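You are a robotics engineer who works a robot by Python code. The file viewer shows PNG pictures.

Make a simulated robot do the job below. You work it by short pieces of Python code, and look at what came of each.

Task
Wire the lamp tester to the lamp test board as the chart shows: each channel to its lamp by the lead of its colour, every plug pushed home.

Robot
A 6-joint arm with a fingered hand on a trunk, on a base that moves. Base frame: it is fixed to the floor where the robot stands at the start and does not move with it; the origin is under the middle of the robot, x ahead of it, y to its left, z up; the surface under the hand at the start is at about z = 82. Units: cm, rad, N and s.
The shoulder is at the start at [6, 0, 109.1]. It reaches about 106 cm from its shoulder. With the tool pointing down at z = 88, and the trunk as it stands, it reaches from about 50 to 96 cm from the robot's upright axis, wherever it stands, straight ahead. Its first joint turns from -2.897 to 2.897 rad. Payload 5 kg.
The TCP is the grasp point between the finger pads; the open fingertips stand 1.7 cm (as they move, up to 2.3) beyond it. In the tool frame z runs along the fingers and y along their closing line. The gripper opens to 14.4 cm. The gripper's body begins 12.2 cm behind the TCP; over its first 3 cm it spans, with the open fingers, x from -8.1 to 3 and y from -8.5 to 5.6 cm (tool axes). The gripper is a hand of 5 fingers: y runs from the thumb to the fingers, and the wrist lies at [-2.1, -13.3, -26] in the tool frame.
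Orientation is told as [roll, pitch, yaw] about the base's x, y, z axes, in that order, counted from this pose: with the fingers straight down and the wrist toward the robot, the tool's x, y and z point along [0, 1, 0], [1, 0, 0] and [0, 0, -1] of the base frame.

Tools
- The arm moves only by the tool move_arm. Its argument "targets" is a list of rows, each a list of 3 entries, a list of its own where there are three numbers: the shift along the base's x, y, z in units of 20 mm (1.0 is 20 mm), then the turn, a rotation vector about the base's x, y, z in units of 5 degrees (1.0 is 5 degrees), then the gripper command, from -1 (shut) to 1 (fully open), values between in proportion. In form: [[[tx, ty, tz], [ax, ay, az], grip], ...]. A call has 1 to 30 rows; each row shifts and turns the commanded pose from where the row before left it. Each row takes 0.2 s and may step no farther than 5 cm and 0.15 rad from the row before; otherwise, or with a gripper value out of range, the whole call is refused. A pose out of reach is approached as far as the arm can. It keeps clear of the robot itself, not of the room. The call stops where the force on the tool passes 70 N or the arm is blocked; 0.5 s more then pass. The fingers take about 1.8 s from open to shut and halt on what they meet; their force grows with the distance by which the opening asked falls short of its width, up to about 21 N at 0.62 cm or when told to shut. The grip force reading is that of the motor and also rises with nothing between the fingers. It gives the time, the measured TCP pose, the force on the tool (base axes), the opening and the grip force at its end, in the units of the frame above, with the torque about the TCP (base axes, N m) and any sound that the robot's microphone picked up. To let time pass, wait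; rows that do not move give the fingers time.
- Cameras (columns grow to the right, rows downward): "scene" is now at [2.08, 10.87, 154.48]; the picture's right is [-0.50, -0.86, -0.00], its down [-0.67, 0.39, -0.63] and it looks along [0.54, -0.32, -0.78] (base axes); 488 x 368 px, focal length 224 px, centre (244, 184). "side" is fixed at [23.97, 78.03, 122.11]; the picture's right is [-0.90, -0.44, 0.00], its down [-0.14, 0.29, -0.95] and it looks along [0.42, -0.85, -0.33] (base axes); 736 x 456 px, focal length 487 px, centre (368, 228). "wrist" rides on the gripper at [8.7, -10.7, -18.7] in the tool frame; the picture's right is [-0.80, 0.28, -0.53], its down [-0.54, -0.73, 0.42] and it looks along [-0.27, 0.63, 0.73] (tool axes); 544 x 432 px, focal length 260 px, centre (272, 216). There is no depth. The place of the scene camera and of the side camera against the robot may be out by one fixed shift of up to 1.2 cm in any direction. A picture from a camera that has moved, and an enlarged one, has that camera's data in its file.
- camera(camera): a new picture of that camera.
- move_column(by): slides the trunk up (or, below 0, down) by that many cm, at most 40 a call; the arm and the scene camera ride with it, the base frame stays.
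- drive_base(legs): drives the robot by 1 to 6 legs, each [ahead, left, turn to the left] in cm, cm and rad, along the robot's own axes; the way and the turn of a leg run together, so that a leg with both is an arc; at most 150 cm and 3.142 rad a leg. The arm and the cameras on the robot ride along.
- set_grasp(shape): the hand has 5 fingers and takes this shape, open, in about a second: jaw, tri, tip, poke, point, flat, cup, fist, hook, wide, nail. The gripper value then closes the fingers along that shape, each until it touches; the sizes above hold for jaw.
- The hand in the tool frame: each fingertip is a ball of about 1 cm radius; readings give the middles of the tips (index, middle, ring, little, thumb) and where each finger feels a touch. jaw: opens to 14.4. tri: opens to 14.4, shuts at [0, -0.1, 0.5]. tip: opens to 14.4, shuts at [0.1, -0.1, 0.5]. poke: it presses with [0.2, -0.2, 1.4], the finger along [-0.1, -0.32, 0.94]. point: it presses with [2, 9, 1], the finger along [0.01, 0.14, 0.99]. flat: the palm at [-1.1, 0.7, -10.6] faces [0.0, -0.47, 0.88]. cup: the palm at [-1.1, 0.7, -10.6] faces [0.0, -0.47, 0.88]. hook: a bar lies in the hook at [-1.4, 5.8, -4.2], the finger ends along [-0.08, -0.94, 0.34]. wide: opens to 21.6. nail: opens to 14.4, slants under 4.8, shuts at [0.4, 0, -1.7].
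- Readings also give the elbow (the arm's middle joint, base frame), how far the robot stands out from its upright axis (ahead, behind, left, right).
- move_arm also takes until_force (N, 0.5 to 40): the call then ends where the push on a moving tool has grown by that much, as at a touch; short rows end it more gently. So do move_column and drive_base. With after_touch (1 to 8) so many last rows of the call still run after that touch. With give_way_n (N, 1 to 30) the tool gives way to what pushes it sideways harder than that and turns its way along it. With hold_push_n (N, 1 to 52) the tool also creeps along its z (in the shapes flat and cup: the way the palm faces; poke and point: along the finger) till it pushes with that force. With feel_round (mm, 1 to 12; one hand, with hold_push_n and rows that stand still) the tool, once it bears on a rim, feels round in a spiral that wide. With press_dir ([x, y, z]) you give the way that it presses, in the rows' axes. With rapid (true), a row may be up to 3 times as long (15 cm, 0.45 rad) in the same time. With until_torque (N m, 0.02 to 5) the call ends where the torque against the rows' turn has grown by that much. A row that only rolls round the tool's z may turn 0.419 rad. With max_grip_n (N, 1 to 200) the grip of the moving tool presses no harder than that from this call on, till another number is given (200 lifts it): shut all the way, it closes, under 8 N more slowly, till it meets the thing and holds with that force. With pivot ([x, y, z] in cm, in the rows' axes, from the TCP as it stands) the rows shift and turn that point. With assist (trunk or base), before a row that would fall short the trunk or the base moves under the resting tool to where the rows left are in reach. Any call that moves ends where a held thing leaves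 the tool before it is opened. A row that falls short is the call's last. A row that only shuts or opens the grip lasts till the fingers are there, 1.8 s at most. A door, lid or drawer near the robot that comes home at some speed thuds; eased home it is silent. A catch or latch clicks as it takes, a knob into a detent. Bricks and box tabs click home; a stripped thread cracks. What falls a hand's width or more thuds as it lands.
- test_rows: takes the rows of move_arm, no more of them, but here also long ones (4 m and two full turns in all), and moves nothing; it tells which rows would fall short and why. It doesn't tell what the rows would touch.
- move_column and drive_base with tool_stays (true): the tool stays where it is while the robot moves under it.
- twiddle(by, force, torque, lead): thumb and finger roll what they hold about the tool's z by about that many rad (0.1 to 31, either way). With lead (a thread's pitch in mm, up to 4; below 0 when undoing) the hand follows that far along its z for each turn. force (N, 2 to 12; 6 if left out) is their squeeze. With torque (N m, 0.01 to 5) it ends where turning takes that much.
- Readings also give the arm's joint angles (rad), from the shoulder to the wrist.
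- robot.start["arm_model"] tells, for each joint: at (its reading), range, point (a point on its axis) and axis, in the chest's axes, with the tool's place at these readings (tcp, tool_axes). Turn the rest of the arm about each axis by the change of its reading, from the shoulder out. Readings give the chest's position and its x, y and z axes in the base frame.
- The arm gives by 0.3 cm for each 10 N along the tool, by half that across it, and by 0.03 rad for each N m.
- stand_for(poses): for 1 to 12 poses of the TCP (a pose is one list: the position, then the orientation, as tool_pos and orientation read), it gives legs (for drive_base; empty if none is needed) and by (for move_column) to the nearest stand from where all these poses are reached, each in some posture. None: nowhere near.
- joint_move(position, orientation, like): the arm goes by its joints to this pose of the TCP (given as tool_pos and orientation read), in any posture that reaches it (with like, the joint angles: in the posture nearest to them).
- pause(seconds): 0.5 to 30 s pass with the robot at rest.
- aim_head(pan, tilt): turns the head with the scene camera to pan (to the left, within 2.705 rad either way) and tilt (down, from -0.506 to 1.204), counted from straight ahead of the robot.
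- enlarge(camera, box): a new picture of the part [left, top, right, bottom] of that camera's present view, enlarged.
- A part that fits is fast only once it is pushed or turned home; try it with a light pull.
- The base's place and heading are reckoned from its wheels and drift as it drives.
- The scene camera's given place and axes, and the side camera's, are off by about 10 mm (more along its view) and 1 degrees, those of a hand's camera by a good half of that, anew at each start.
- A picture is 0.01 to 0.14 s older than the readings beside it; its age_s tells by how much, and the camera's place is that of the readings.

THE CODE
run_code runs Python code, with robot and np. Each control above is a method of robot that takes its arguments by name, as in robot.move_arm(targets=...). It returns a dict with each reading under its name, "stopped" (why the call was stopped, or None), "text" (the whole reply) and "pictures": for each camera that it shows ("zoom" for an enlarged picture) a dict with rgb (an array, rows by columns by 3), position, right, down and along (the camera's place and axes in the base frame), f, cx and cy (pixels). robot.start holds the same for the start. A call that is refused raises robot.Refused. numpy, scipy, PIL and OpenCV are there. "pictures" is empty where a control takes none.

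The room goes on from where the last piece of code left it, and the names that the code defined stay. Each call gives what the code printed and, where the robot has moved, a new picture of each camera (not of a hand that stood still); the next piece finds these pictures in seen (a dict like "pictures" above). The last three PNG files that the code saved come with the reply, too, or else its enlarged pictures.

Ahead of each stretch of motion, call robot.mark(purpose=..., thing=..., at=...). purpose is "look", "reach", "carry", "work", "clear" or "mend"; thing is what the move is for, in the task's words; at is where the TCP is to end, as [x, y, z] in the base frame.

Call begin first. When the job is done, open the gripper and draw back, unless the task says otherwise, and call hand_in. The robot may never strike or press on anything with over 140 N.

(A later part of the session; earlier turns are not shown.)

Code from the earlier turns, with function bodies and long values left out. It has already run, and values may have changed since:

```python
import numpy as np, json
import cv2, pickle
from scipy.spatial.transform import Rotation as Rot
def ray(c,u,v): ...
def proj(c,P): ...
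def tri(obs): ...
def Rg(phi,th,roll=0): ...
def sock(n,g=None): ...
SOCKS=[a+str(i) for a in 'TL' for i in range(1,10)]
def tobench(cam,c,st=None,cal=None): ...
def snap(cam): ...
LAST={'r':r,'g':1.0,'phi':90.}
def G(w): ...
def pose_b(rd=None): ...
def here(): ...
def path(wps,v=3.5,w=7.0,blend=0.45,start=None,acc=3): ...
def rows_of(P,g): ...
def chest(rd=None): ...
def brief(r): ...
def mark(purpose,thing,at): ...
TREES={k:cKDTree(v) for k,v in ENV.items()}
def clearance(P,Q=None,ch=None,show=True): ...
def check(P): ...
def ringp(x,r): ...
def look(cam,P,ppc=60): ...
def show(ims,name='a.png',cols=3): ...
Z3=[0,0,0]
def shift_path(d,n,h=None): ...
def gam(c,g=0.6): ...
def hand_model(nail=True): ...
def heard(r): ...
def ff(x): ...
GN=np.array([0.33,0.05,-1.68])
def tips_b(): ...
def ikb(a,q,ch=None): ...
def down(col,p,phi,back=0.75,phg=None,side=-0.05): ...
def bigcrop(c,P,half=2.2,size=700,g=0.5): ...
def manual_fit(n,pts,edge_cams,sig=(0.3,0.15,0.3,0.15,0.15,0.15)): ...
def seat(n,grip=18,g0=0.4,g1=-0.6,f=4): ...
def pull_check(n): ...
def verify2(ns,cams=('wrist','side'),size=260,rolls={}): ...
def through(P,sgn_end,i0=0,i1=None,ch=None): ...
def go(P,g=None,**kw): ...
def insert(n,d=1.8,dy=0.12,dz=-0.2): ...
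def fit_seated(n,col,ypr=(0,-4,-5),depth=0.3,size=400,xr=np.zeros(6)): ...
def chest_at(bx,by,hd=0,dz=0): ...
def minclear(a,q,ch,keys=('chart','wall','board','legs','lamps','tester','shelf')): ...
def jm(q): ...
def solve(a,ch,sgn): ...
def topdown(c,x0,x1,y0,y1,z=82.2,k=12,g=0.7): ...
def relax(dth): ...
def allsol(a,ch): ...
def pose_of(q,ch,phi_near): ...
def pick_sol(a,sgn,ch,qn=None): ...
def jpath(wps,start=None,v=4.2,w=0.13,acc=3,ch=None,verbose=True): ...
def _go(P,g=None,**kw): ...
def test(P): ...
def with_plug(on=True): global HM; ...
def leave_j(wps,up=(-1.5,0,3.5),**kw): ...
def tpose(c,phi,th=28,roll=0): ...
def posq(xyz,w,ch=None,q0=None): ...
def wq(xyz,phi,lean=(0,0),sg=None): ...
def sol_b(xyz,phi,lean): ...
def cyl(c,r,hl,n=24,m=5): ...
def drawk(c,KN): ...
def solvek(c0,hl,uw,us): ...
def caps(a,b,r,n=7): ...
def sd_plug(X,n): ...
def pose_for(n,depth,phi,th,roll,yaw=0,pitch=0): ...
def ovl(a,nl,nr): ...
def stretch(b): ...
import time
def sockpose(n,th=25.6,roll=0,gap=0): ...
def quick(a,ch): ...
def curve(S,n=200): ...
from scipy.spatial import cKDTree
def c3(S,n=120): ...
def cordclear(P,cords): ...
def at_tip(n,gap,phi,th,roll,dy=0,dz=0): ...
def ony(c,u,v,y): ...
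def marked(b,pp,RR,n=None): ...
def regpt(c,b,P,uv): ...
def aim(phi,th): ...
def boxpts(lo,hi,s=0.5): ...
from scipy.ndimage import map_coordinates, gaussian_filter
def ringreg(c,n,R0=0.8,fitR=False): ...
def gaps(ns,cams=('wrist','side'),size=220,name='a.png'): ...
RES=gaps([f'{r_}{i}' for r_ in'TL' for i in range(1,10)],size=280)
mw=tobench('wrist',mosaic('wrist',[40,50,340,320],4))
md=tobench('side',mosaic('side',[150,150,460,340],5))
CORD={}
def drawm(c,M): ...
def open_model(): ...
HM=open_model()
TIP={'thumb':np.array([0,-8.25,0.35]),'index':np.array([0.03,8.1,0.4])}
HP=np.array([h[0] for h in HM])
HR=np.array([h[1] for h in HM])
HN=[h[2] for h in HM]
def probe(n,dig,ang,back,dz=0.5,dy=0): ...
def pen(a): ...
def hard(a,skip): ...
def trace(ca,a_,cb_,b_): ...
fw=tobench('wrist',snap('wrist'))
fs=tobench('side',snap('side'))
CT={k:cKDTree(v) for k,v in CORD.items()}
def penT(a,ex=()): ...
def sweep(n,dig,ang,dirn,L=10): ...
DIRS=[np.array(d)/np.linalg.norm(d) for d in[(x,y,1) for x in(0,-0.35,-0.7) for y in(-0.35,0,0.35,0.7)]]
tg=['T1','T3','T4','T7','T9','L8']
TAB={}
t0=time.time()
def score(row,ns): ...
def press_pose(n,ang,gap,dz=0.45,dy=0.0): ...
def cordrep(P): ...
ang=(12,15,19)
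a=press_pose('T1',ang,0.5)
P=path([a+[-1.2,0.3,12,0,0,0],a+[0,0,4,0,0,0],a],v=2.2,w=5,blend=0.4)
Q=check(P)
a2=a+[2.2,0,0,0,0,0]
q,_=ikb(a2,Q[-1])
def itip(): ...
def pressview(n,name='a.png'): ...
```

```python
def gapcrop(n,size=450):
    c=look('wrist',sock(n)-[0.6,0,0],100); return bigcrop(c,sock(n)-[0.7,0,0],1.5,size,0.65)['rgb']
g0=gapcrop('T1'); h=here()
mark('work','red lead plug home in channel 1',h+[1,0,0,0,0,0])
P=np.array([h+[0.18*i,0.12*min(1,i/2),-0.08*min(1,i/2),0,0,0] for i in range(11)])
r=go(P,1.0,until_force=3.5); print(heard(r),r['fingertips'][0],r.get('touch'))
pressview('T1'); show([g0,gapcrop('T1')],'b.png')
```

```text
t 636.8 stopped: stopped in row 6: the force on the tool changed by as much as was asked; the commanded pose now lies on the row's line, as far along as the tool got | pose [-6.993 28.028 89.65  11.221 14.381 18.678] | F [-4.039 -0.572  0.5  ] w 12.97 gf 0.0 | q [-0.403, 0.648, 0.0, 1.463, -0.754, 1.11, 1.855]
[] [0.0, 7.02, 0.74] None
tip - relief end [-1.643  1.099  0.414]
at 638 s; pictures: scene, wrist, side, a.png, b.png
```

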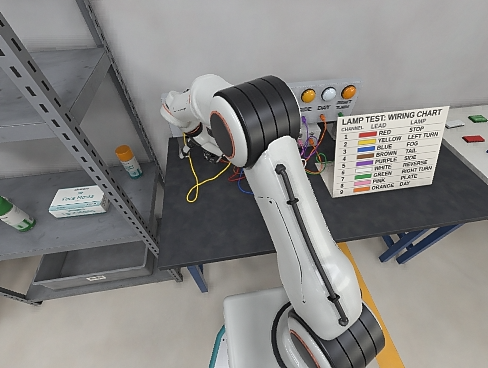

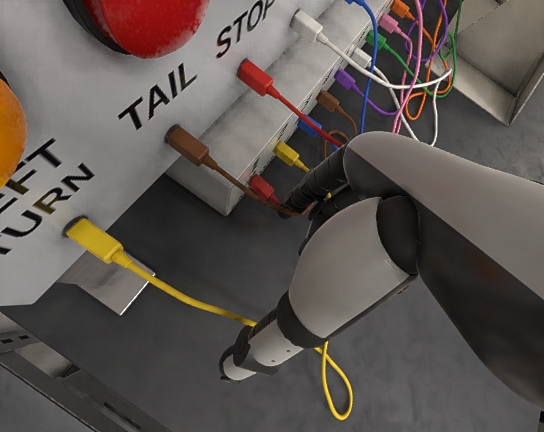

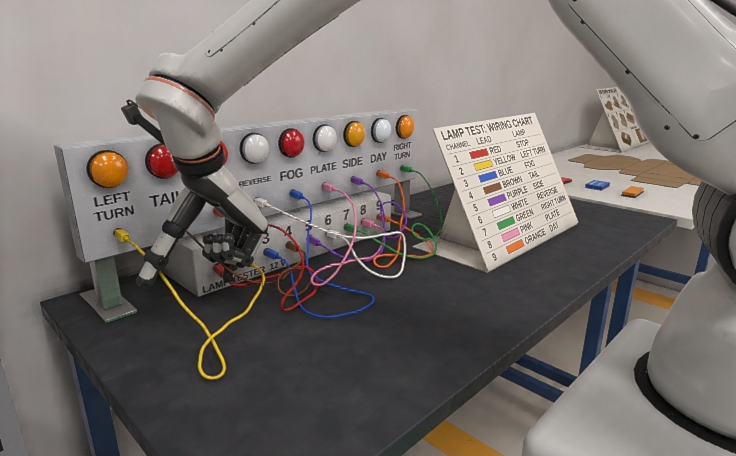

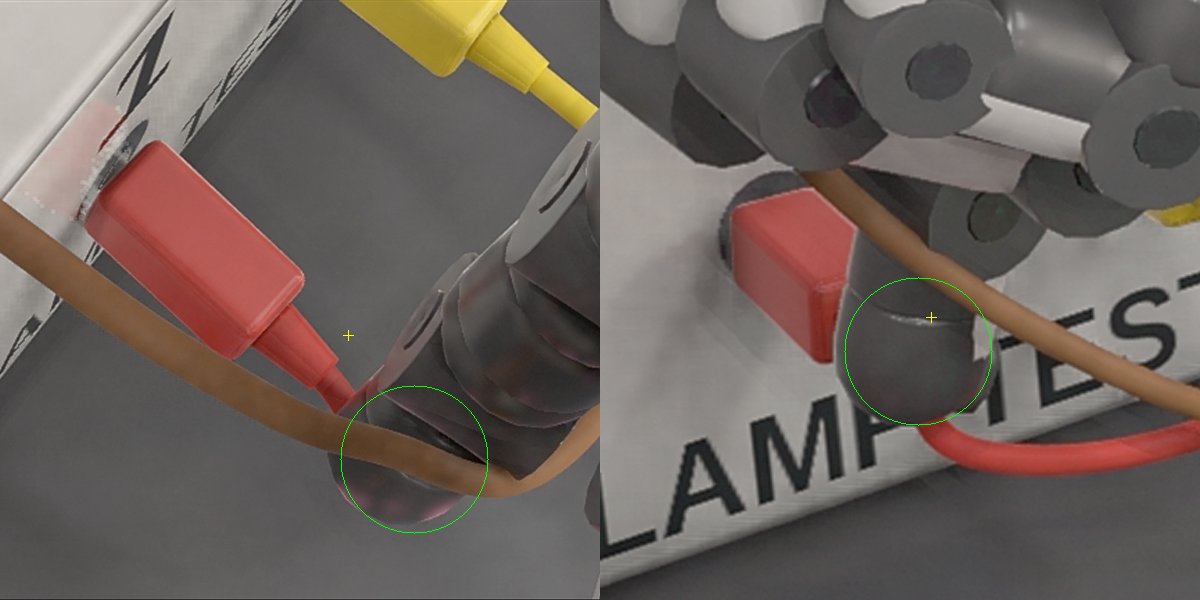

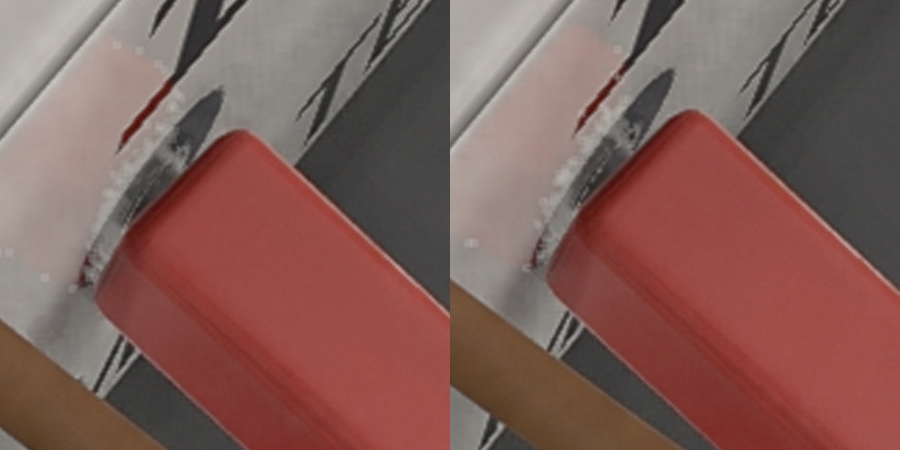

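```python
print(LAST['r']['text'])
h=here(); mark('mend','red lead plug in channel 1',h+[-0.5,0,0.7,0,0,0])
r=go(shift_path([-0.5,0,0.7],2),1.0); print(r['fingertips'],r.get('touch'),heard(r))
pressview('T1'); show([gapcrop('T1')],'b.png')
```

```text
clock: 636.8
tool_pos: [79.03, 26.96, 89.65]
orientation: [0.251, 0.326, -1.713]
contact_force: [-4.0, 0.8, 0.5]
wrist_torque: [0.02, 0.1, -0.3]
gripper_width: 12.97
grasp_force: 0.0
shape: nail
fingertips: [[0.0, 7.02, 0.74], [-1.2, -0.59, -6.73], [-3.51, -0.98, -7.76], [-5.22, -1.25, -8.76], [0.02, -8.32, 0.25]]
joint angles: [-0.403, 0.648, 0.0, 1.463, -0.754, 1.11, 1.855]
elbow: [34.2, 30.27, 135.16]
joints allow a turn about the tool's z of: [2.443, -0.873]
trunk travel left (down, up): [-50.0, 9.0]
robot x, y, heading: [3.85, 30.86, -0.332]
stands out: [76.0, 31.9, 31.9, 31.9]
chest position: [4.18, 30.47, 109.22]
chest axes: [[0.9453, -0.3262, -0.0011], [0.3262, 0.9453, -0.0011], [0.0014, 0.0006, 1.0]]
head pan, tilt: [-0.15, 0.899]
stopped in row 6: the force on the tool changed by as much as was asked; the commanded pose now lies on the row's line, as far along as the tool got
t 638.6 stopped: None | pose [-7.239 27.974 90.25  12.138 14.782 18.678] | F [-0.411 -0.038  0.6  ] w 13.11 gf 0.0 | q [-0.403, 0.621, 0.0, 1.484, -0.754, 1.101, 1.847]
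[[0.07, 7.76, 0.45], [-1.2, -0.59, -6.73], [-3.51, -0.98, -7.76], [-5.22, -1.25, -8.76], [0.02, -8.32, 0.25]] None []
tip - relief end [-1.622  0.289  1.061]
at 639 s; pictures: scene, wrist, side, a.png, b.png
```

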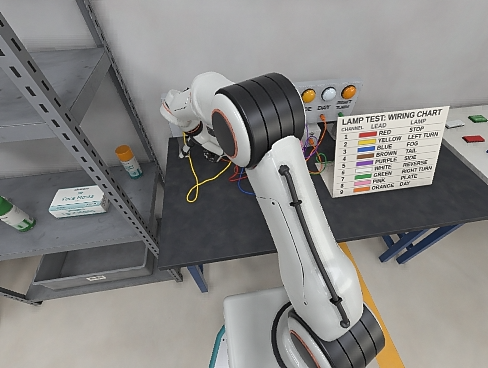

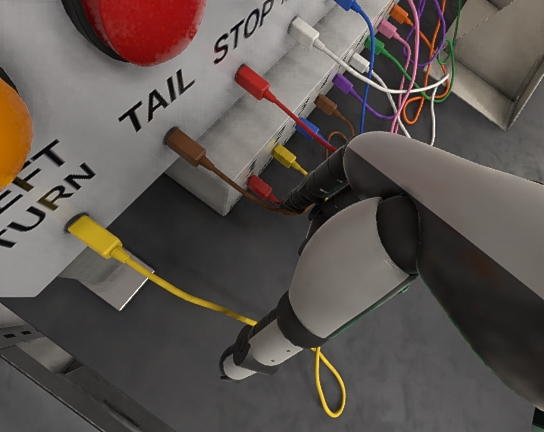

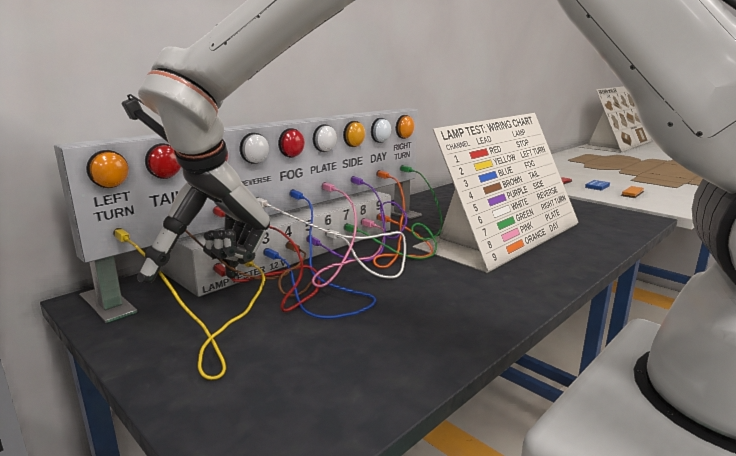

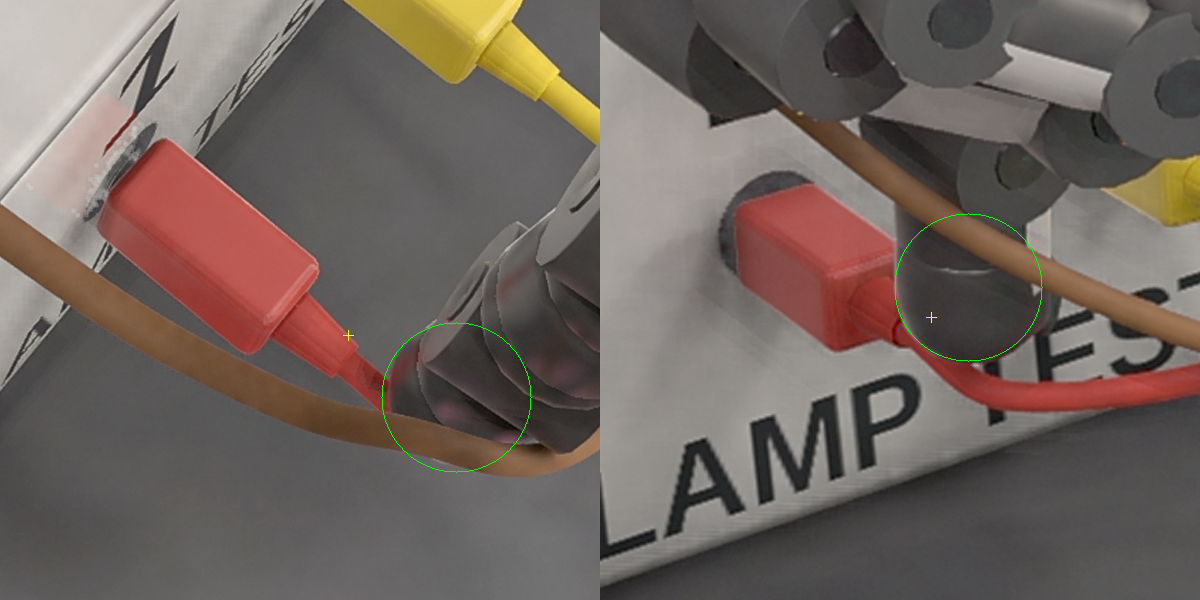

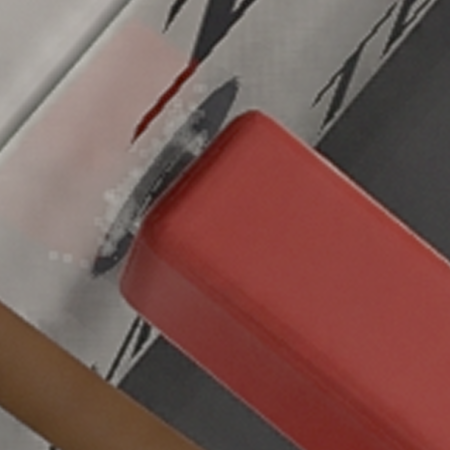

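```python
ims=[]
for i in range(8):
    z=robot.enlarge(camera='wrist',box=[240,160,330,232]); ims.append(cv2.resize(np.asarray(z['pictures']['zoom']['rgb']).astype(np.uint8),None,fx=0.8,fy=0.8)); print(z['text'][:120].replace('\n',' '))
show([gam({'rgb':i},0.6)['rgb'] for i in ims],cols=4)
RES.update(gaps(['T1'],name='b.png',size=400))
```

```text
6.00 times; it has an f, cx and cy of its own
6.00 times; it has an f, cx and cy of its own
6.00 times; it has an f, cx and cy of its own
6.00 times; it has an f, cx and cy of its own
6.00 times; it has an f, cx and cy of its own
6.00 times; it has an f, cx and cy of its own
6.00 times; it has an f, cx and cy of its own
6.00 times; it has an f, cx and cy of its own
T1 red front [-0.18  0.03 -0.02] ypr [-3. -1. -5.] [('wrist', [0.16, 0.12], 46), ('side', [-0.01, -0.02], 33)]
at 643 s; pictures: a.png, b.png
```

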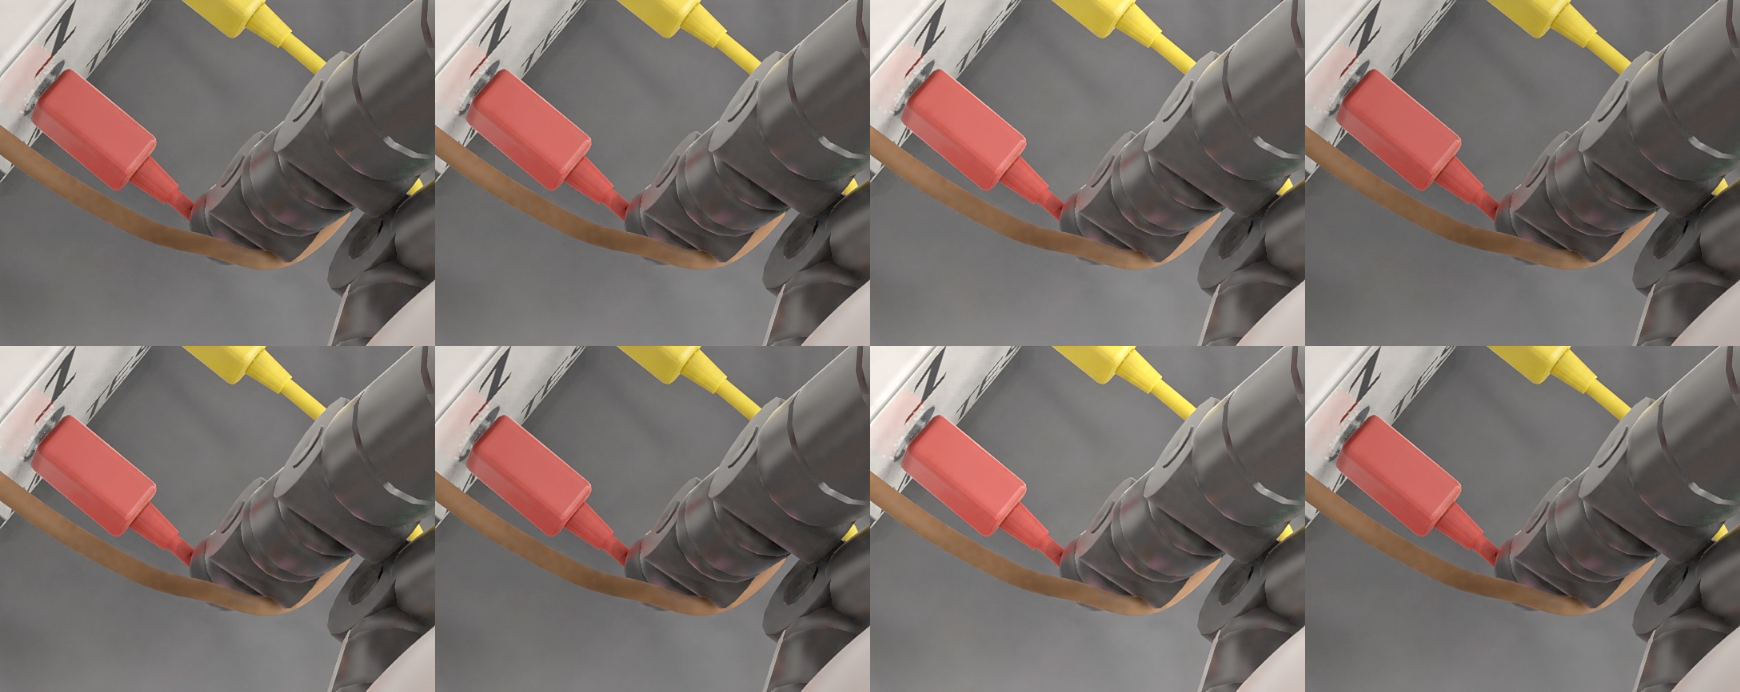

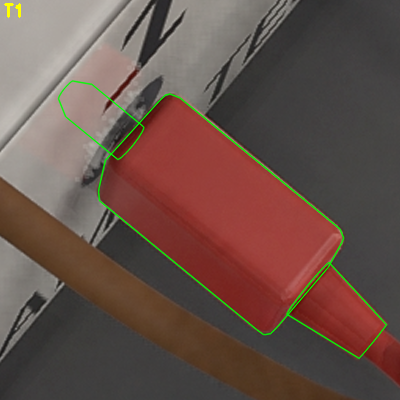

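```python
def use(model):
    global HM,HP,HR,HN
    HM=model; HP=np.array([h[0] for h in HM]); HR=np.array([h[1] for h in HM]); HN=[h[2] for h in HM]
def fork(n,ang,gap,dz=0.45,gc=GN):
    pp,RR=RES[n]; e=pp-RR[:,0]*1.35
    return np.r_[e+[-0.72-gap,0,0]+Rot.from_euler('x',ang[2],degrees=True).apply([0,0,dz])-Rg(*ang)@gc,ang]
def others(n):
    pts=[boxpts(sock(m)+[-2.9,-0.62,-0.62],sock(m)+[0,0.62,0.62],0.2) for m in SOCKS if m!=n]+[sock(m)+ringp(x,rr) for m in SOCKS if m!=n for x,rr in((-3,0.42),(-3.4,0.35),(-3.8,0.3),(-4.3,0.2))]
    return cKDTree(np.vstack(pts))
for shape,gc,dz in(('nail',GN,0.45),('tip',np.array([0.1,-0.1,0.5]),0.1)):
  use(hand_model(shape=='nail'))
  for n in['T1','T3','T7','L8']:
    OT=others(n); out=[]
    for phi in(-20,-10,0,10,20):
        for th in(15,22,30,38,45):
            for ro in range(-40,41,5):
                ang=(phi,th,ro); a=fork(n,ang,-0.3,dz,gc); C=HP@Rg(*ang).T+a[:3]
                d=min(float((TREES[k].query(C)[0]-HR).min()) for k in('board','lamps','tester','chart','legs')); d=min(d,float((C[:,2]-HR-82).min())); o=float((OT.query(C)[0]-HR).min())
                if d<1.0 or o<0: continue
                pe=penT(a,('orange',) if n=='L8' else ()); 
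                depth={k:v for k,v in pe.items() if v<0.2}
                out.append((sum((v-0.2)**2 for v in depth.values())+1e-4*(phi**2+ro**2/4),ang,round(o,1),{k:round(v,1) for k,v in depth.items()}))
    out.sort(key=lambda x:x[0]); print(shape,n,len(out)); [print('   ',round(x[0],2),x[1:]) for x in out[:4]]
use(open_model()); show([snap('side')['rgb']])
```

```text
nail T1 213
    0.34 ((-10, 22, -25), 2.0, {'brown': -0.4})
    0.4 ((0, 45, -25), 1.8, {'brown': -0.4})
    0.42 ((0, 38, -30), 2.1, {'brown': -0.4})
    0.45 ((0, 30, -30), 2.1, {'brown': -0.5})
nail T3 84
    0.08 ((-20, 30, 40), 1.1, {'blue': 0.2})
    0.08 ((-20, 22, 40), 1.0, {'blue': 0.1})
    0.09 ((-10, 30, 35), 0.4, {'blue': -0.0})
    0.1 ((-20, 38, 40), 1.2, {'blue': 0.1})
nail T7 84
    0.07 ((-10, 30, 40), 0.7, {'white': 0.1, 'pink': 0.2, 'ploop': 0.1})
    0.09 ((-10, 22, 40), 0.5, {'pink': 0.1, 'ploop': 0.0})
    0.15 ((0, 30, 35), 0.1, {'pink': 0.1, 'ploop': -0.1})
    0.17 ((0, 38, 35), 0.2, {'pink': 0.2, 'ploop': -0.2})
nail L8 151
    0.0 ((0, 22, 0), 1.9, {})
    0.0 ((0, 30, 0), 1.9, {})
    0.0 ((0, 38, 0), 2.0, {})
    0.0 ((0, 15, 5), 1.8, {})
tip T1 308
    0.01 ((0, 45, -20), 2.1, {})
    0.01 ((-10, 45, -10), 2.1, {})
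    0.02 ((-10, 38, -15), 2.2, {})
    0.02 ((-10, 45, -15), 2.2, {})
tip T3 239
    0.01 ((-10, 30, 5), 1.3, {})
    0.04 ((-20, 22, 10), 1.3, {})
    0.05 ((-20, 30, 10), 1.4, {'red': 0.1})
    0.05 ((-10, 22, 5), 1.3, {'white': 0.0})
tip T7 248
    0.0 ((0, 15, -10), 0.6, {})
    0.0 ((0, 22, -10), 0.7, {})
    0.01 ((0, 15, -15), 0.4, {})
    0.01 ((0, 22, -15), 0.6, {})
tip L8 192
    0.0 ((0, 15, 0), 3.4, {})
    0.0 ((0, 22, 0), 3.5, {})
    0.0 ((0, 30, 0), 3.5, {})
    0.0 ((0, 15, -5), 3.0, {})
at 645 s; pictures: a.png
```

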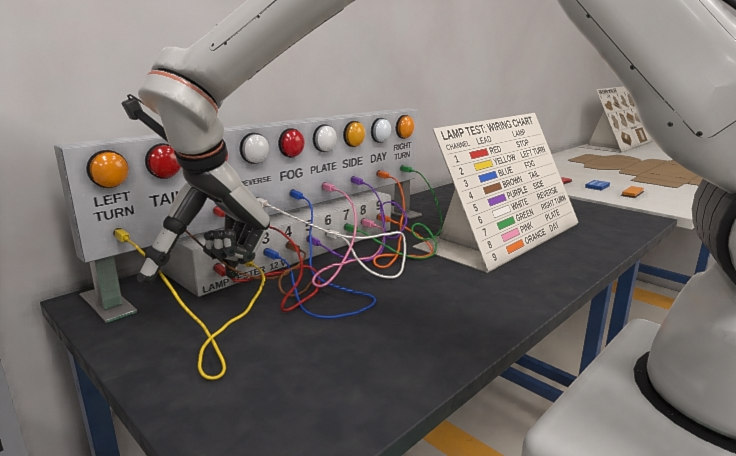

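```python
GT=np.array([0.1,-0.1,0.5]); use(hand_model(False))
DIRS=[np.array(d)/np.linalg.norm(d) for d in[(x,y,1) for x in(0,-0.35,-0.7,-1.2,-2) for y in(-0.7,-0.35,0,0.35,0.7,1.2)]]
SS=np.r_[0,0.7,1.4,2.1,2.8,3.5,4.5,5.5,6.5,7.5,8.5,10,12]
t0=time.time(); PICK={}
for n in['T1','T3','T7','L8','T4','T9']:
    OT=others(n); out=[]; ALL=cKDTree(np.vstack([v for k,v in CORD.items() if not(n=='L8' and k=='orange')]))
    for phi in(-15,0,15):
        for th in(15,25,35,45):
            for ro in range(-30,21,10):
                ang=(phi,th,ro); a=fork(n,ang,-0.3,0.1,GT); C=HP@Rg(*ang).T+a[:3]
                d=min(float((TREES[k].query(C)[0]-HR).min()) for k in('board','lamps','tester','chart','legs')); d=min(d,float((C[:,2]-HR-82).min())); o=float((OT.query(C)[0]-HR).min())
                if d<1.0 or o<0.4: continue
                low=C[:,2]<101; C=C[low]+[-0.5,0,0]; Rr=HR[low]
                for i,dn in enumerate(DIRS):
                    S=(C[None]+SS[:,None,None]*dn).reshape(-1,3); pe=(ALL.query(S)[0].reshape(len(SS),-1)-Rr-0.2).min(1)
                    out.append((float(np.clip(0.3-pe,0,None).sum())+0.003*abs(phi),ang,i,round(float(pe.min()),1),round(o,1)))
    out.sort(key=lambda x:x[0]); PICK[n]=out; print(n); seen_=set()
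    for x in out:
        if x[1] in seen_: continue
        seen_.add(x[1]); print('   ',round(x[0],2),x[1],DIRS[x[2]].round(2),x[3:])
        if len(seen_)>=5: break
print(time.time()-t0); use(open_model()); show([snap('side')['rgb']])
```

```text
T1
    0.0 (0, 25, -30) [-0.28  0.55  0.79] (0.4, 2.4)
    0.0 (0, 35, -30) [-0.28  0.55  0.79] (0.4, 2.4)
    0.0 (0, 45, -30) [-0.28  0.55  0.79] (0.4, 2.4)
    0.0 (0, 45, -20) [-0.7   0.41  0.58] (0.4, 2.1)
    0.04 (-15, 35, -20) [-0.28  0.55  0.79] (0.4, 2.4)
T3
    0.04 (0, 35, 0) [-0.57  0.    0.82] (0.3, 1.2)
    0.25 (-15, 25, 10) [0. 0. 1.] (0.1, 1.2)
    0.27 (-15, 25, 0) [0. 0. 1.] (0.1, 0.9)
    0.47 (-15, 35, 10) [0. 0. 1.] (-0.1, 1.3)
    0.56 (0, 45, 0) [-0.31 -0.31  0.9 ] (-0.3, 1.3)
T7
    0.15 (0, 15, -10) [0.   0.33 0.94] (0.2, 0.6)
    0.32 (-15, 25, 0) [0.   0.33 0.94] (0.0, 0.9)
    0.58 (0, 25, -10) [0.   0.33 0.94] (-0.0, 0.8)
    1.04 (15, 35, 0) [-0.85 -0.3   0.43] (-0.3, 0.7)
    1.14 (-15, 35, 0) [0.   0.33 0.94] (-0.5, 0.8)
L8
    0.0 (0, 15, 0) [ 0.   -0.57  0.82] (4.1, 3.4)
    0.0 (0, 15, 10) [ 0.   -0.57  0.82] (3.4, 2.9)
    0.0 (0, 25, -20) [ 0.   -0.57  0.82] (2.6, 2.3)
    0.0 (0, 25, -10) [ 0.   -0.57  0.82] (3.2, 2.8)
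    0.0 (0, 25, 0) [ 0.   -0.57  0.82] (4.0, 3.5)
T4
    0.69 (-15, 45, 20) [-0.88 -0.15  0.44] (-0.1, 1.4)
    1.3 (-15, 45, 10) [-0.88 -0.15  0.44] (-0.4, 1.1)
    2.31 (-15, 45, 0) [-0.88 -0.15  0.44] (-0.9, 0.6)
    2.95 (15, 45, -10) [-0.5  -0.5   0.71] (-0.4, 1.4)
    3.12 (0, 35, 10) [-0.31 -0.31  0.9 ] (-0.4, 1.0)
T9
    1.77 (0, 45, 10) [-0.77  0.    0.64] (-0.4, 1.5)
    2.17 (0, 35, 10) [-0.77  0.    0.64] (-0.6, 1.5)
    2.38 (15, 25, 0) [-0.77  0.    0.64] (-0.5, 1.6)
    2.4 (-15, 45, 20) [-0.88  0.15  0.44] (-0.9, 1.6)
    2.46 (0, 45, 0) [-0.77  0.    0.64] (-0.8, 1.2)
5.449095726013184
at 647 s; pictures: a.png
```

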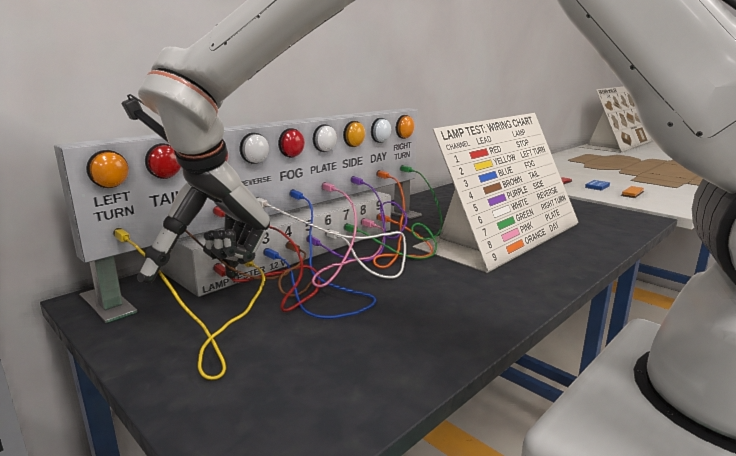

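```python
ch=chest(); qn=np.array(LAST['r']['joint angles']); use(hand_model(False)); k=0
for x in PICK['T1'][:120]:
    a=fork('T1',x[1],0.2,0.1,GT); dn=DIRS[x[2]]; L=11/dn[2] if dn[2]>0.75 else 14; s=a+np.r_[dn*L,0,0,0]
    q,e1=ikb(a,qn,ch); q2,e2=ikb(s,q,ch)
    mc=minclear(s,q2,ch,keys=('shelf',))[0]
    if max(e1,e2)<0.3 and mc>3:
        print(round(x[0],2),x[1],dn.round(2),x[3:],s[:3].round(1),'shelf',mc,round(min(jm(q),jm(q2)),2)); k+=1
        if k>=10: break
use(open_model()); show([snap('side')['rgb']])
```

```text
0.0 (0, 45, -30) [-0.7   0.41  0.58] (0.4, 2.4) [-14.   26.8  94.9] shelf 5.5 0.36
0.0 (0, 45, -20) [-0.7   0.41  0.58] (0.4, 2.1) [-14.   26.7  94.9] shelf 6.8 0.22
0.01 (0, 45, -20) [-0.5   0.5   0.71] (0.3, 2.1) [-11.2  28.   96.7] shelf 4.3 0.22
0.04 (0, 35, -30) [-0.85  0.3   0.43] (0.3, 2.4) [-16.1  25.3  92.7] shelf 4.7 0.59
0.04 (0, 45, -30) [-0.85  0.3   0.43] (0.3, 2.4) [-16.2  25.2  92.7] shelf 8.1 0.35
0.09 (0, 45, -30) [-0.88  0.15  0.44] (0.2, 2.4) [-16.6  23.2  92.9] shelf 9.9 0.32
0.1 (0, 35, -30) [-0.88  0.15  0.44] (0.2, 2.4) [-16.5  23.3  93. ] shelf 6.6 0.55
0.11 (15, 15, -30) [-0.85  0.3   0.43] (0.3, 2.4) [-16.   25.3  92.8] shelf 4.3 0.91
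0.13 (0, 45, -20) [-0.85  0.3   0.43] (0.2, 2.1) [-16.2  25.2  92.7] shelf 9.4 0.22
0.23 (0, 25, -30) [-0.88  0.15  0.44] (0.2, 2.4) [-16.5  23.3  93. ] shelf 3.7 0.8
at 649 s; pictures: a.png
```

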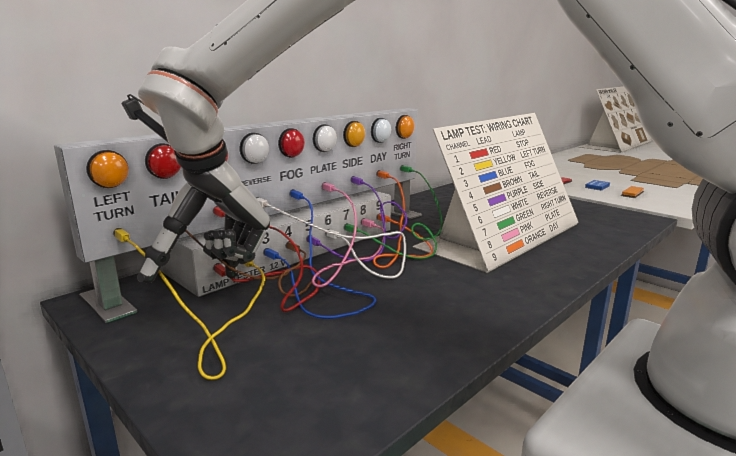

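```python
ang=(0,42,-23); dn=np.array([-0.6,0.45,0.66]); a=fork('T1',ang,0.35,0.1,GT); h=here()
up=h+[-0.6,0.3,7,0,0,0]
P1=path([up],v=2.4,w=5,acc=2); use(open_model()); cordrep(P1)
P2=path([np.r_[a[:3]+dn*11+[0,0,1.5],ang],np.r_[a[:3]+dn*5,ang],a],start=up,v=1.8,w=6.5,blend=0.35)
cordrep(P2[:5]); use(hand_model(False)); cordrep(P2[4:]); Pall=np.vstack([P1,P2[1:]]); Q=check(Pall); print(P2.round(1))
if test(Pall):
    mark('reach','red lead plug in channel 1',a)
    r=go(P1,1.0); r=robot.set_grasp(shape='tip'); LAST['r']=r; brief(r)
    r=go(P2,G(2.2)); print(r['fingertips'],r.get('touch'))
def forkview(n,name='a.png'):
    pp,RR=RES[n]; e=pp-RR[:,0]*1.35; ims=[]; t=tips_b()
    for k in('wrist','side'):
        c=look(k,e,60)
        if c is None: continue
        b=bigcrop(c,e,3.5,600,0.65); im=b['rgb'].copy()
        for x in t: u=proj(b,x); cv2.circle(im,(int(u[0]),int(u[1])),int(1.0*b['f']/((x-b['position'])@b['along'])),(0,255,0),1)
        u=proj(b,e); cv2.drawMarker(im,(int(u[0]),int(u[1])),(255,255,0),0,10); ims.append(im)
    show(ims,name); print('tips - rear face',(t-e).round(2).tolist(),'mean',(t.mean(0)-e).round(2))
forkview('T1')
```

```text
cords {'brown': (0.48, 'indextip', 0), 'red': (0.82, 'index', 2)}
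cords {'red': (0.01, 'indextip', 4)}
cords {'brown': (0.41, 'thumbtip', 9), 'red': (0.36, 'index', 9)}
rows 20 ik err 0.0 min|q6| 1.09 max dq 0.16 q end [-0.593  0.929  0.     1.522 -1.834  1.585  2.664]
clear: [(0.3, 'indextip', 'plugs', 20), (0.5, 'thumbtip', 'plugs', 20), (2.7, 'thumbtip', 'table', 20), (2.9, 'thumbtip', 'tester', 20), (3.0, 'indextip', 'tester', 20), (3.7, 'thumb', 'plugs', 20), (3.8, 'thumb', 'table', 20)]
[[ -7.8  28.3  97.2  12.1  14.8  18.7]
 [ -8.   28.2  97.2  11.6  15.9  16.9]
 [ -8.2  28.   97.   10.6  18.2  13.4]
 [ -8.6  27.7  96.8   9.1  21.6   8.2]
 [ -9.   27.4  96.6   7.5  25.1   2.9]
 [ -9.4  27.1  96.4   6.   28.5  -2.4]
 [ -9.8  26.8  96.1   4.5  31.9  -7.6]
 [-10.2  26.5  95.9   3.   35.4 -12.9]
 [-10.6  26.2  95.6   1.4  38.8 -18.1]
 [-10.2  25.5  94.5   0.2  41.7 -22.5]
 [ -9.4  24.8  93.1   0.   42.  -23. ]
 [ -8.5  24.1  91.7   0.   42.  -23. ]
 [ -7.5  23.4  90.4   0.   42.  -23. ]
 [ -6.5  22.6  89.1   0.   42.  -23. ]
 [ -5.4  21.8  87.9   0.   42.  -23. ]
 [ -4.7  21.3  87.1   0.   42.  -23. ]
 [ -4.4  21.   86.7   0.   42.  -23. ]]
test: every row is in reach
t 652.3 stopped: None | pose [-7.791 28.458 97.3   12.138 14.782 18.678] | F [ 0.515 -0.561  0.4  ] w 13.35 gf 0.1 | q [-0.414, 0.534, 0.0, 1.44, -0.768, 1.251, 1.742]
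t 653.2 stopped: None | pose [-7.784 28.439 97.3   12.138 14.782 18.678] | F [-0.732  0.273  0.   ] w 13.35 gf 0.1 | q [-0.414, 0.534, 0.0, 1.442, -0.766, 1.25, 1.742]
t 656.9 stopped: None | pose [ -4.385  21.123  86.74    0.163  41.998 -22.689] | F [ 0.566  0.199 -0.1  ] w 2.15 gf 0.0 | q [-0.593, 0.923, 0.0, 1.525, -1.831, 1.58, 2.667]
[[0.05, 2.02, 0.58], [-1.28, -0.51, -6.74], [-3.51, -0.98, -7.76], [-5.0, -1.11, -8.78], [0.05, -2.18, 0.38]] None
tips - rear face [[-1.07, -1.84, 0.82], [-1.22, 2.09, -0.66]] mean [-1.15  0.12  0.08]
at 657 s; pictures: scene, wrist, side, a.png
```

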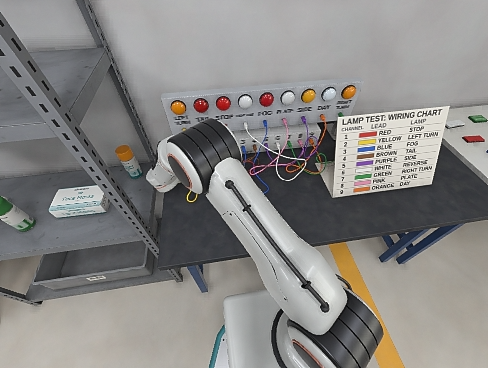

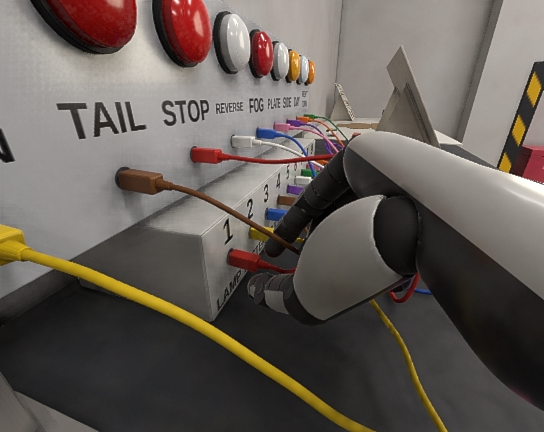

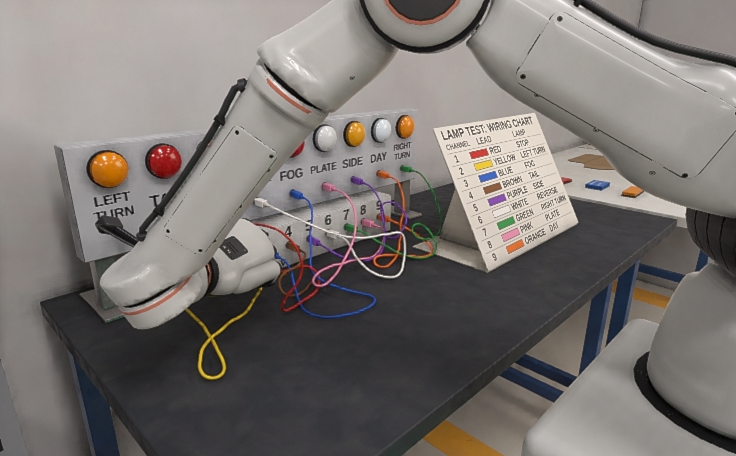

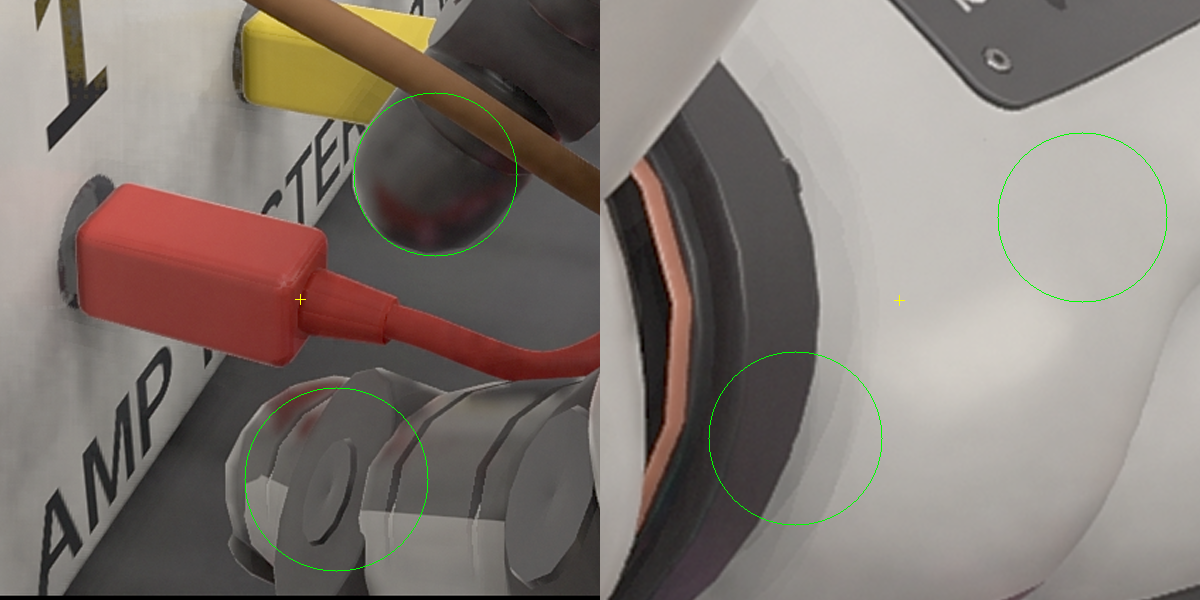

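```python
gA=gapcrop('T1'); RES0=gaps(['T1'],cams=('wrist',),name='c.png',size=400)
h=here(); mark('work','red lead plug home in channel 1',h+[0.7,0,0,0,0,0])
P=shift_path([0.15,-0.1,-0.03],1); rows=rows_of(P,G(2.2))+[[Z3,Z3,-1]]
r=robot.move_arm(targets=rows,max_grip_n=12); LAST['r']=r; LAST['g']=-1; brief(r); print(r['fingertips'][0],r['fingertips'][4],r.get('touch'),heard(r))
gB=gapcrop('T1')
r=go(shift_path([1.2,0,0],8),-1,until_force=4); print(r['fingertips'][0],r['fingertips'][4],r.get('touch'),heard(r))
gC=gapcrop('T1'); forkview('T1'); show([gA,gB,gC],'b.png')
```

```text
T1 red front [-0.15 -0.01 -0.05] ypr [ 0. -4.  7.] [('wrist', [0.07, -0.05], 37)]
t 658.6 stopped: None | pose [ -4.25   20.979  86.63    0.163  41.998 -22.689] | F [-0.584 -1.053 -0.6  ] w 0.42 gf 5.1 | q [-0.592, 0.923, 0.0, 1.525, -1.831, 1.578, 2.667]
[0.2, 1.17, 0.54] [-0.01, -1.11, 0.39] [[0.37, 0.58, 0.74], None, None, None, [0.06, -0.24, 0.59]] []
t 659.6 stopped: stopped in row 3: the force on the tool changed by as much as was asked; the commanded pose now lies on the row's line, as far along as the tool got | pose [ -4.257  20.998  86.63   -0.009  42.17  -22.689] | F [-2.154 -1.711  0.8  ] w 0.26 gf 8.5 | q [-0.592, 0.925, 0.0, 1.524, -1.831, 1.578, 2.667]
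[0.22, 1.15, 0.65] [-0.01, -1.11, 0.39] [[0.51, 0.52, 0.83], None, None, None, [0.05, -0.22, 0.52]] []
tips - rear face [[-0.78, -1.14, 0.43], [-1.12, 0.96, -0.4]] mean [-0.95 -0.09  0.01]
at 660 s; pictures: scene, wrist, side, c.png, a.png, b.png
```

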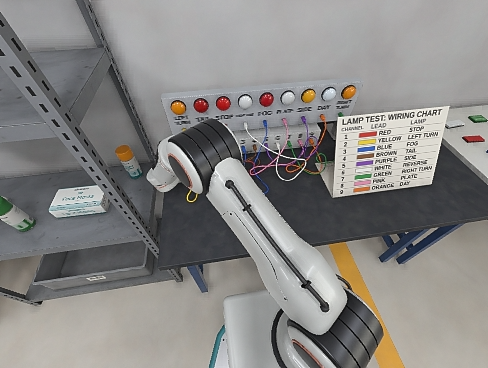

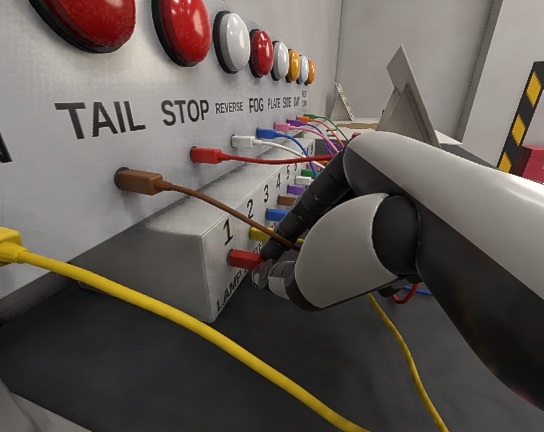

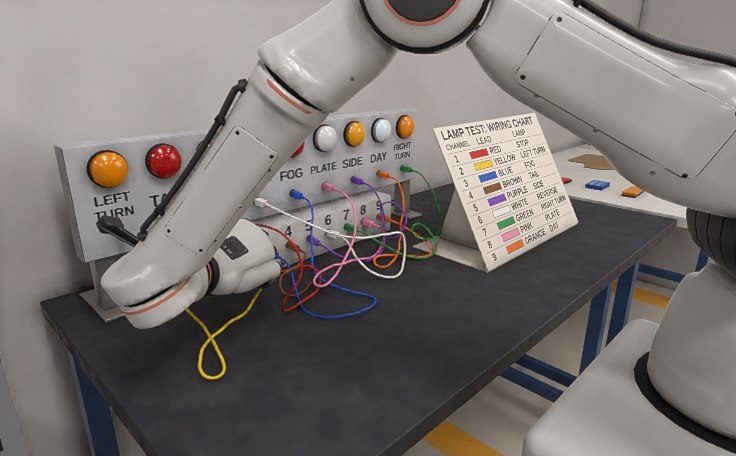

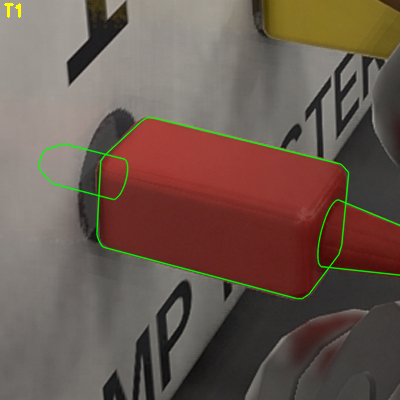

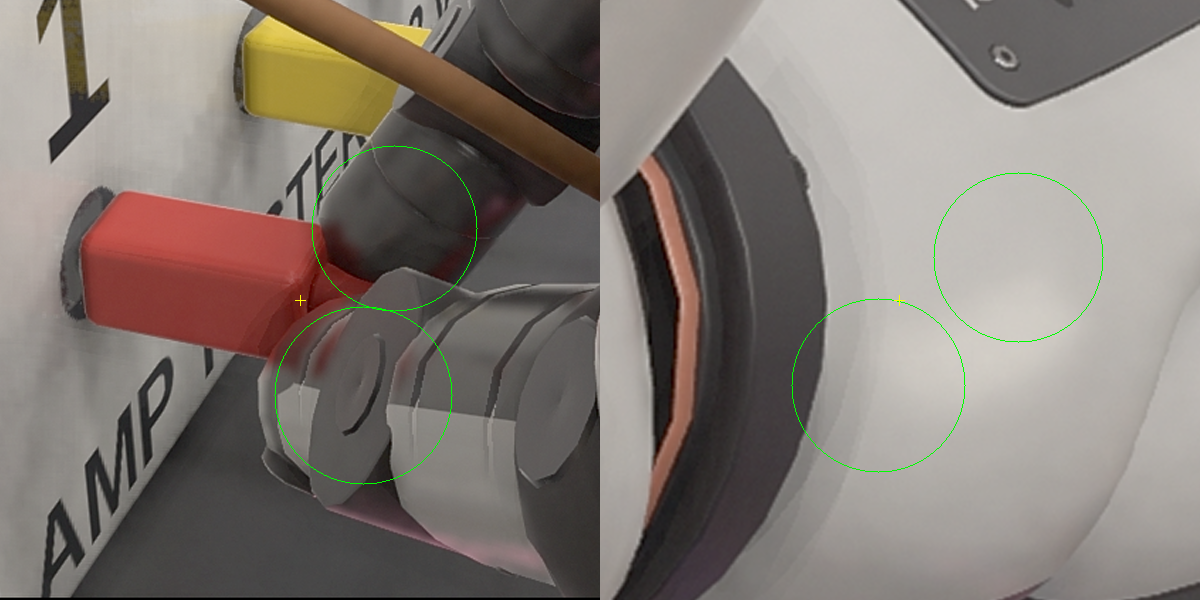

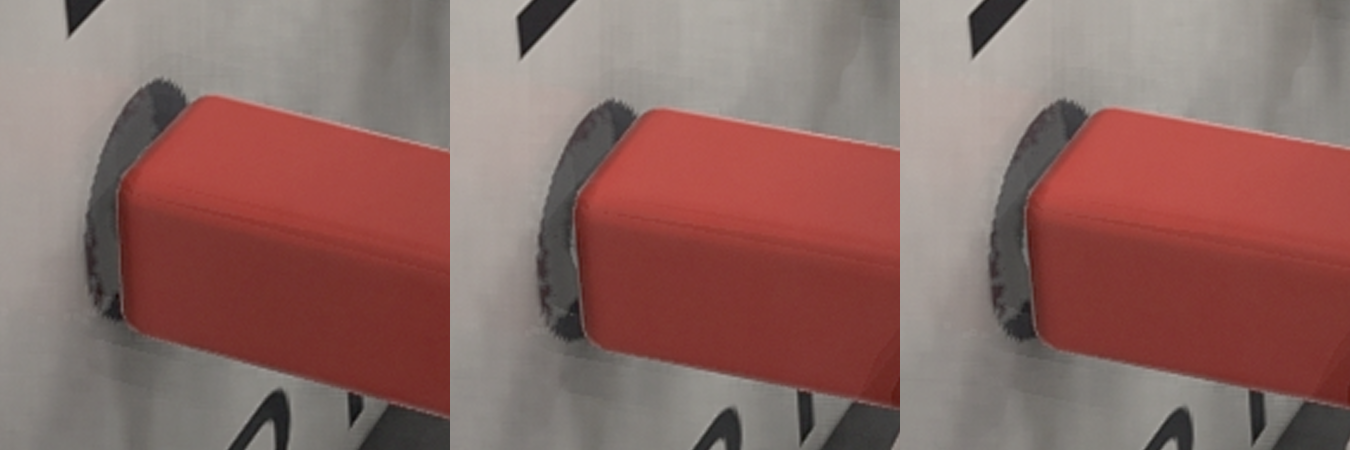

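```python
r=go(shift_path([1.3,0,0],7),-1,until_force=13,max_grip_n=16); print(r['fingertips'][0],r['fingertips'][4],r.get('touch'),heard(r))
gD=gapcrop('T1'); forkview('T1'); show([gA,gC,gD],'b.png'); _=gaps(['T1'],cams=('wrist',),name='c.png',size=400)
```

```text
t 661.2 stopped: stopped in row 5: the force on the tool changed by as much as was asked; the commanded pose now lies on the row's line, as far along as the tool got | pose [ -4.045  20.998  86.77   -0.238  41.998 -22.861] | F [-6.14   0.279  1.7  ] w 0.14 gf 16.1 | q [-0.59, 0.93, 0.0, 1.51, -1.827, 1.587, 2.655]
[0.22, 1.15, 0.65] [-0.04, -1.0, 0.43] [[0.33, 0.55, 0.62], None, None, None, [-0.05, -0.22, 0.46]] []
tips - rear face [[-0.57, -1.15, 0.57], [-0.9, 0.83, -0.27]] mean [-0.74 -0.16  0.15]
T1 red front [ 0.18 -0.47 -0.34] ypr [ 2. -1. -0.] [('wrist', [0.08, 0.04], 37)]
at 661 s; pictures: scene, wrist, side, a.png, b.png, c.png
```

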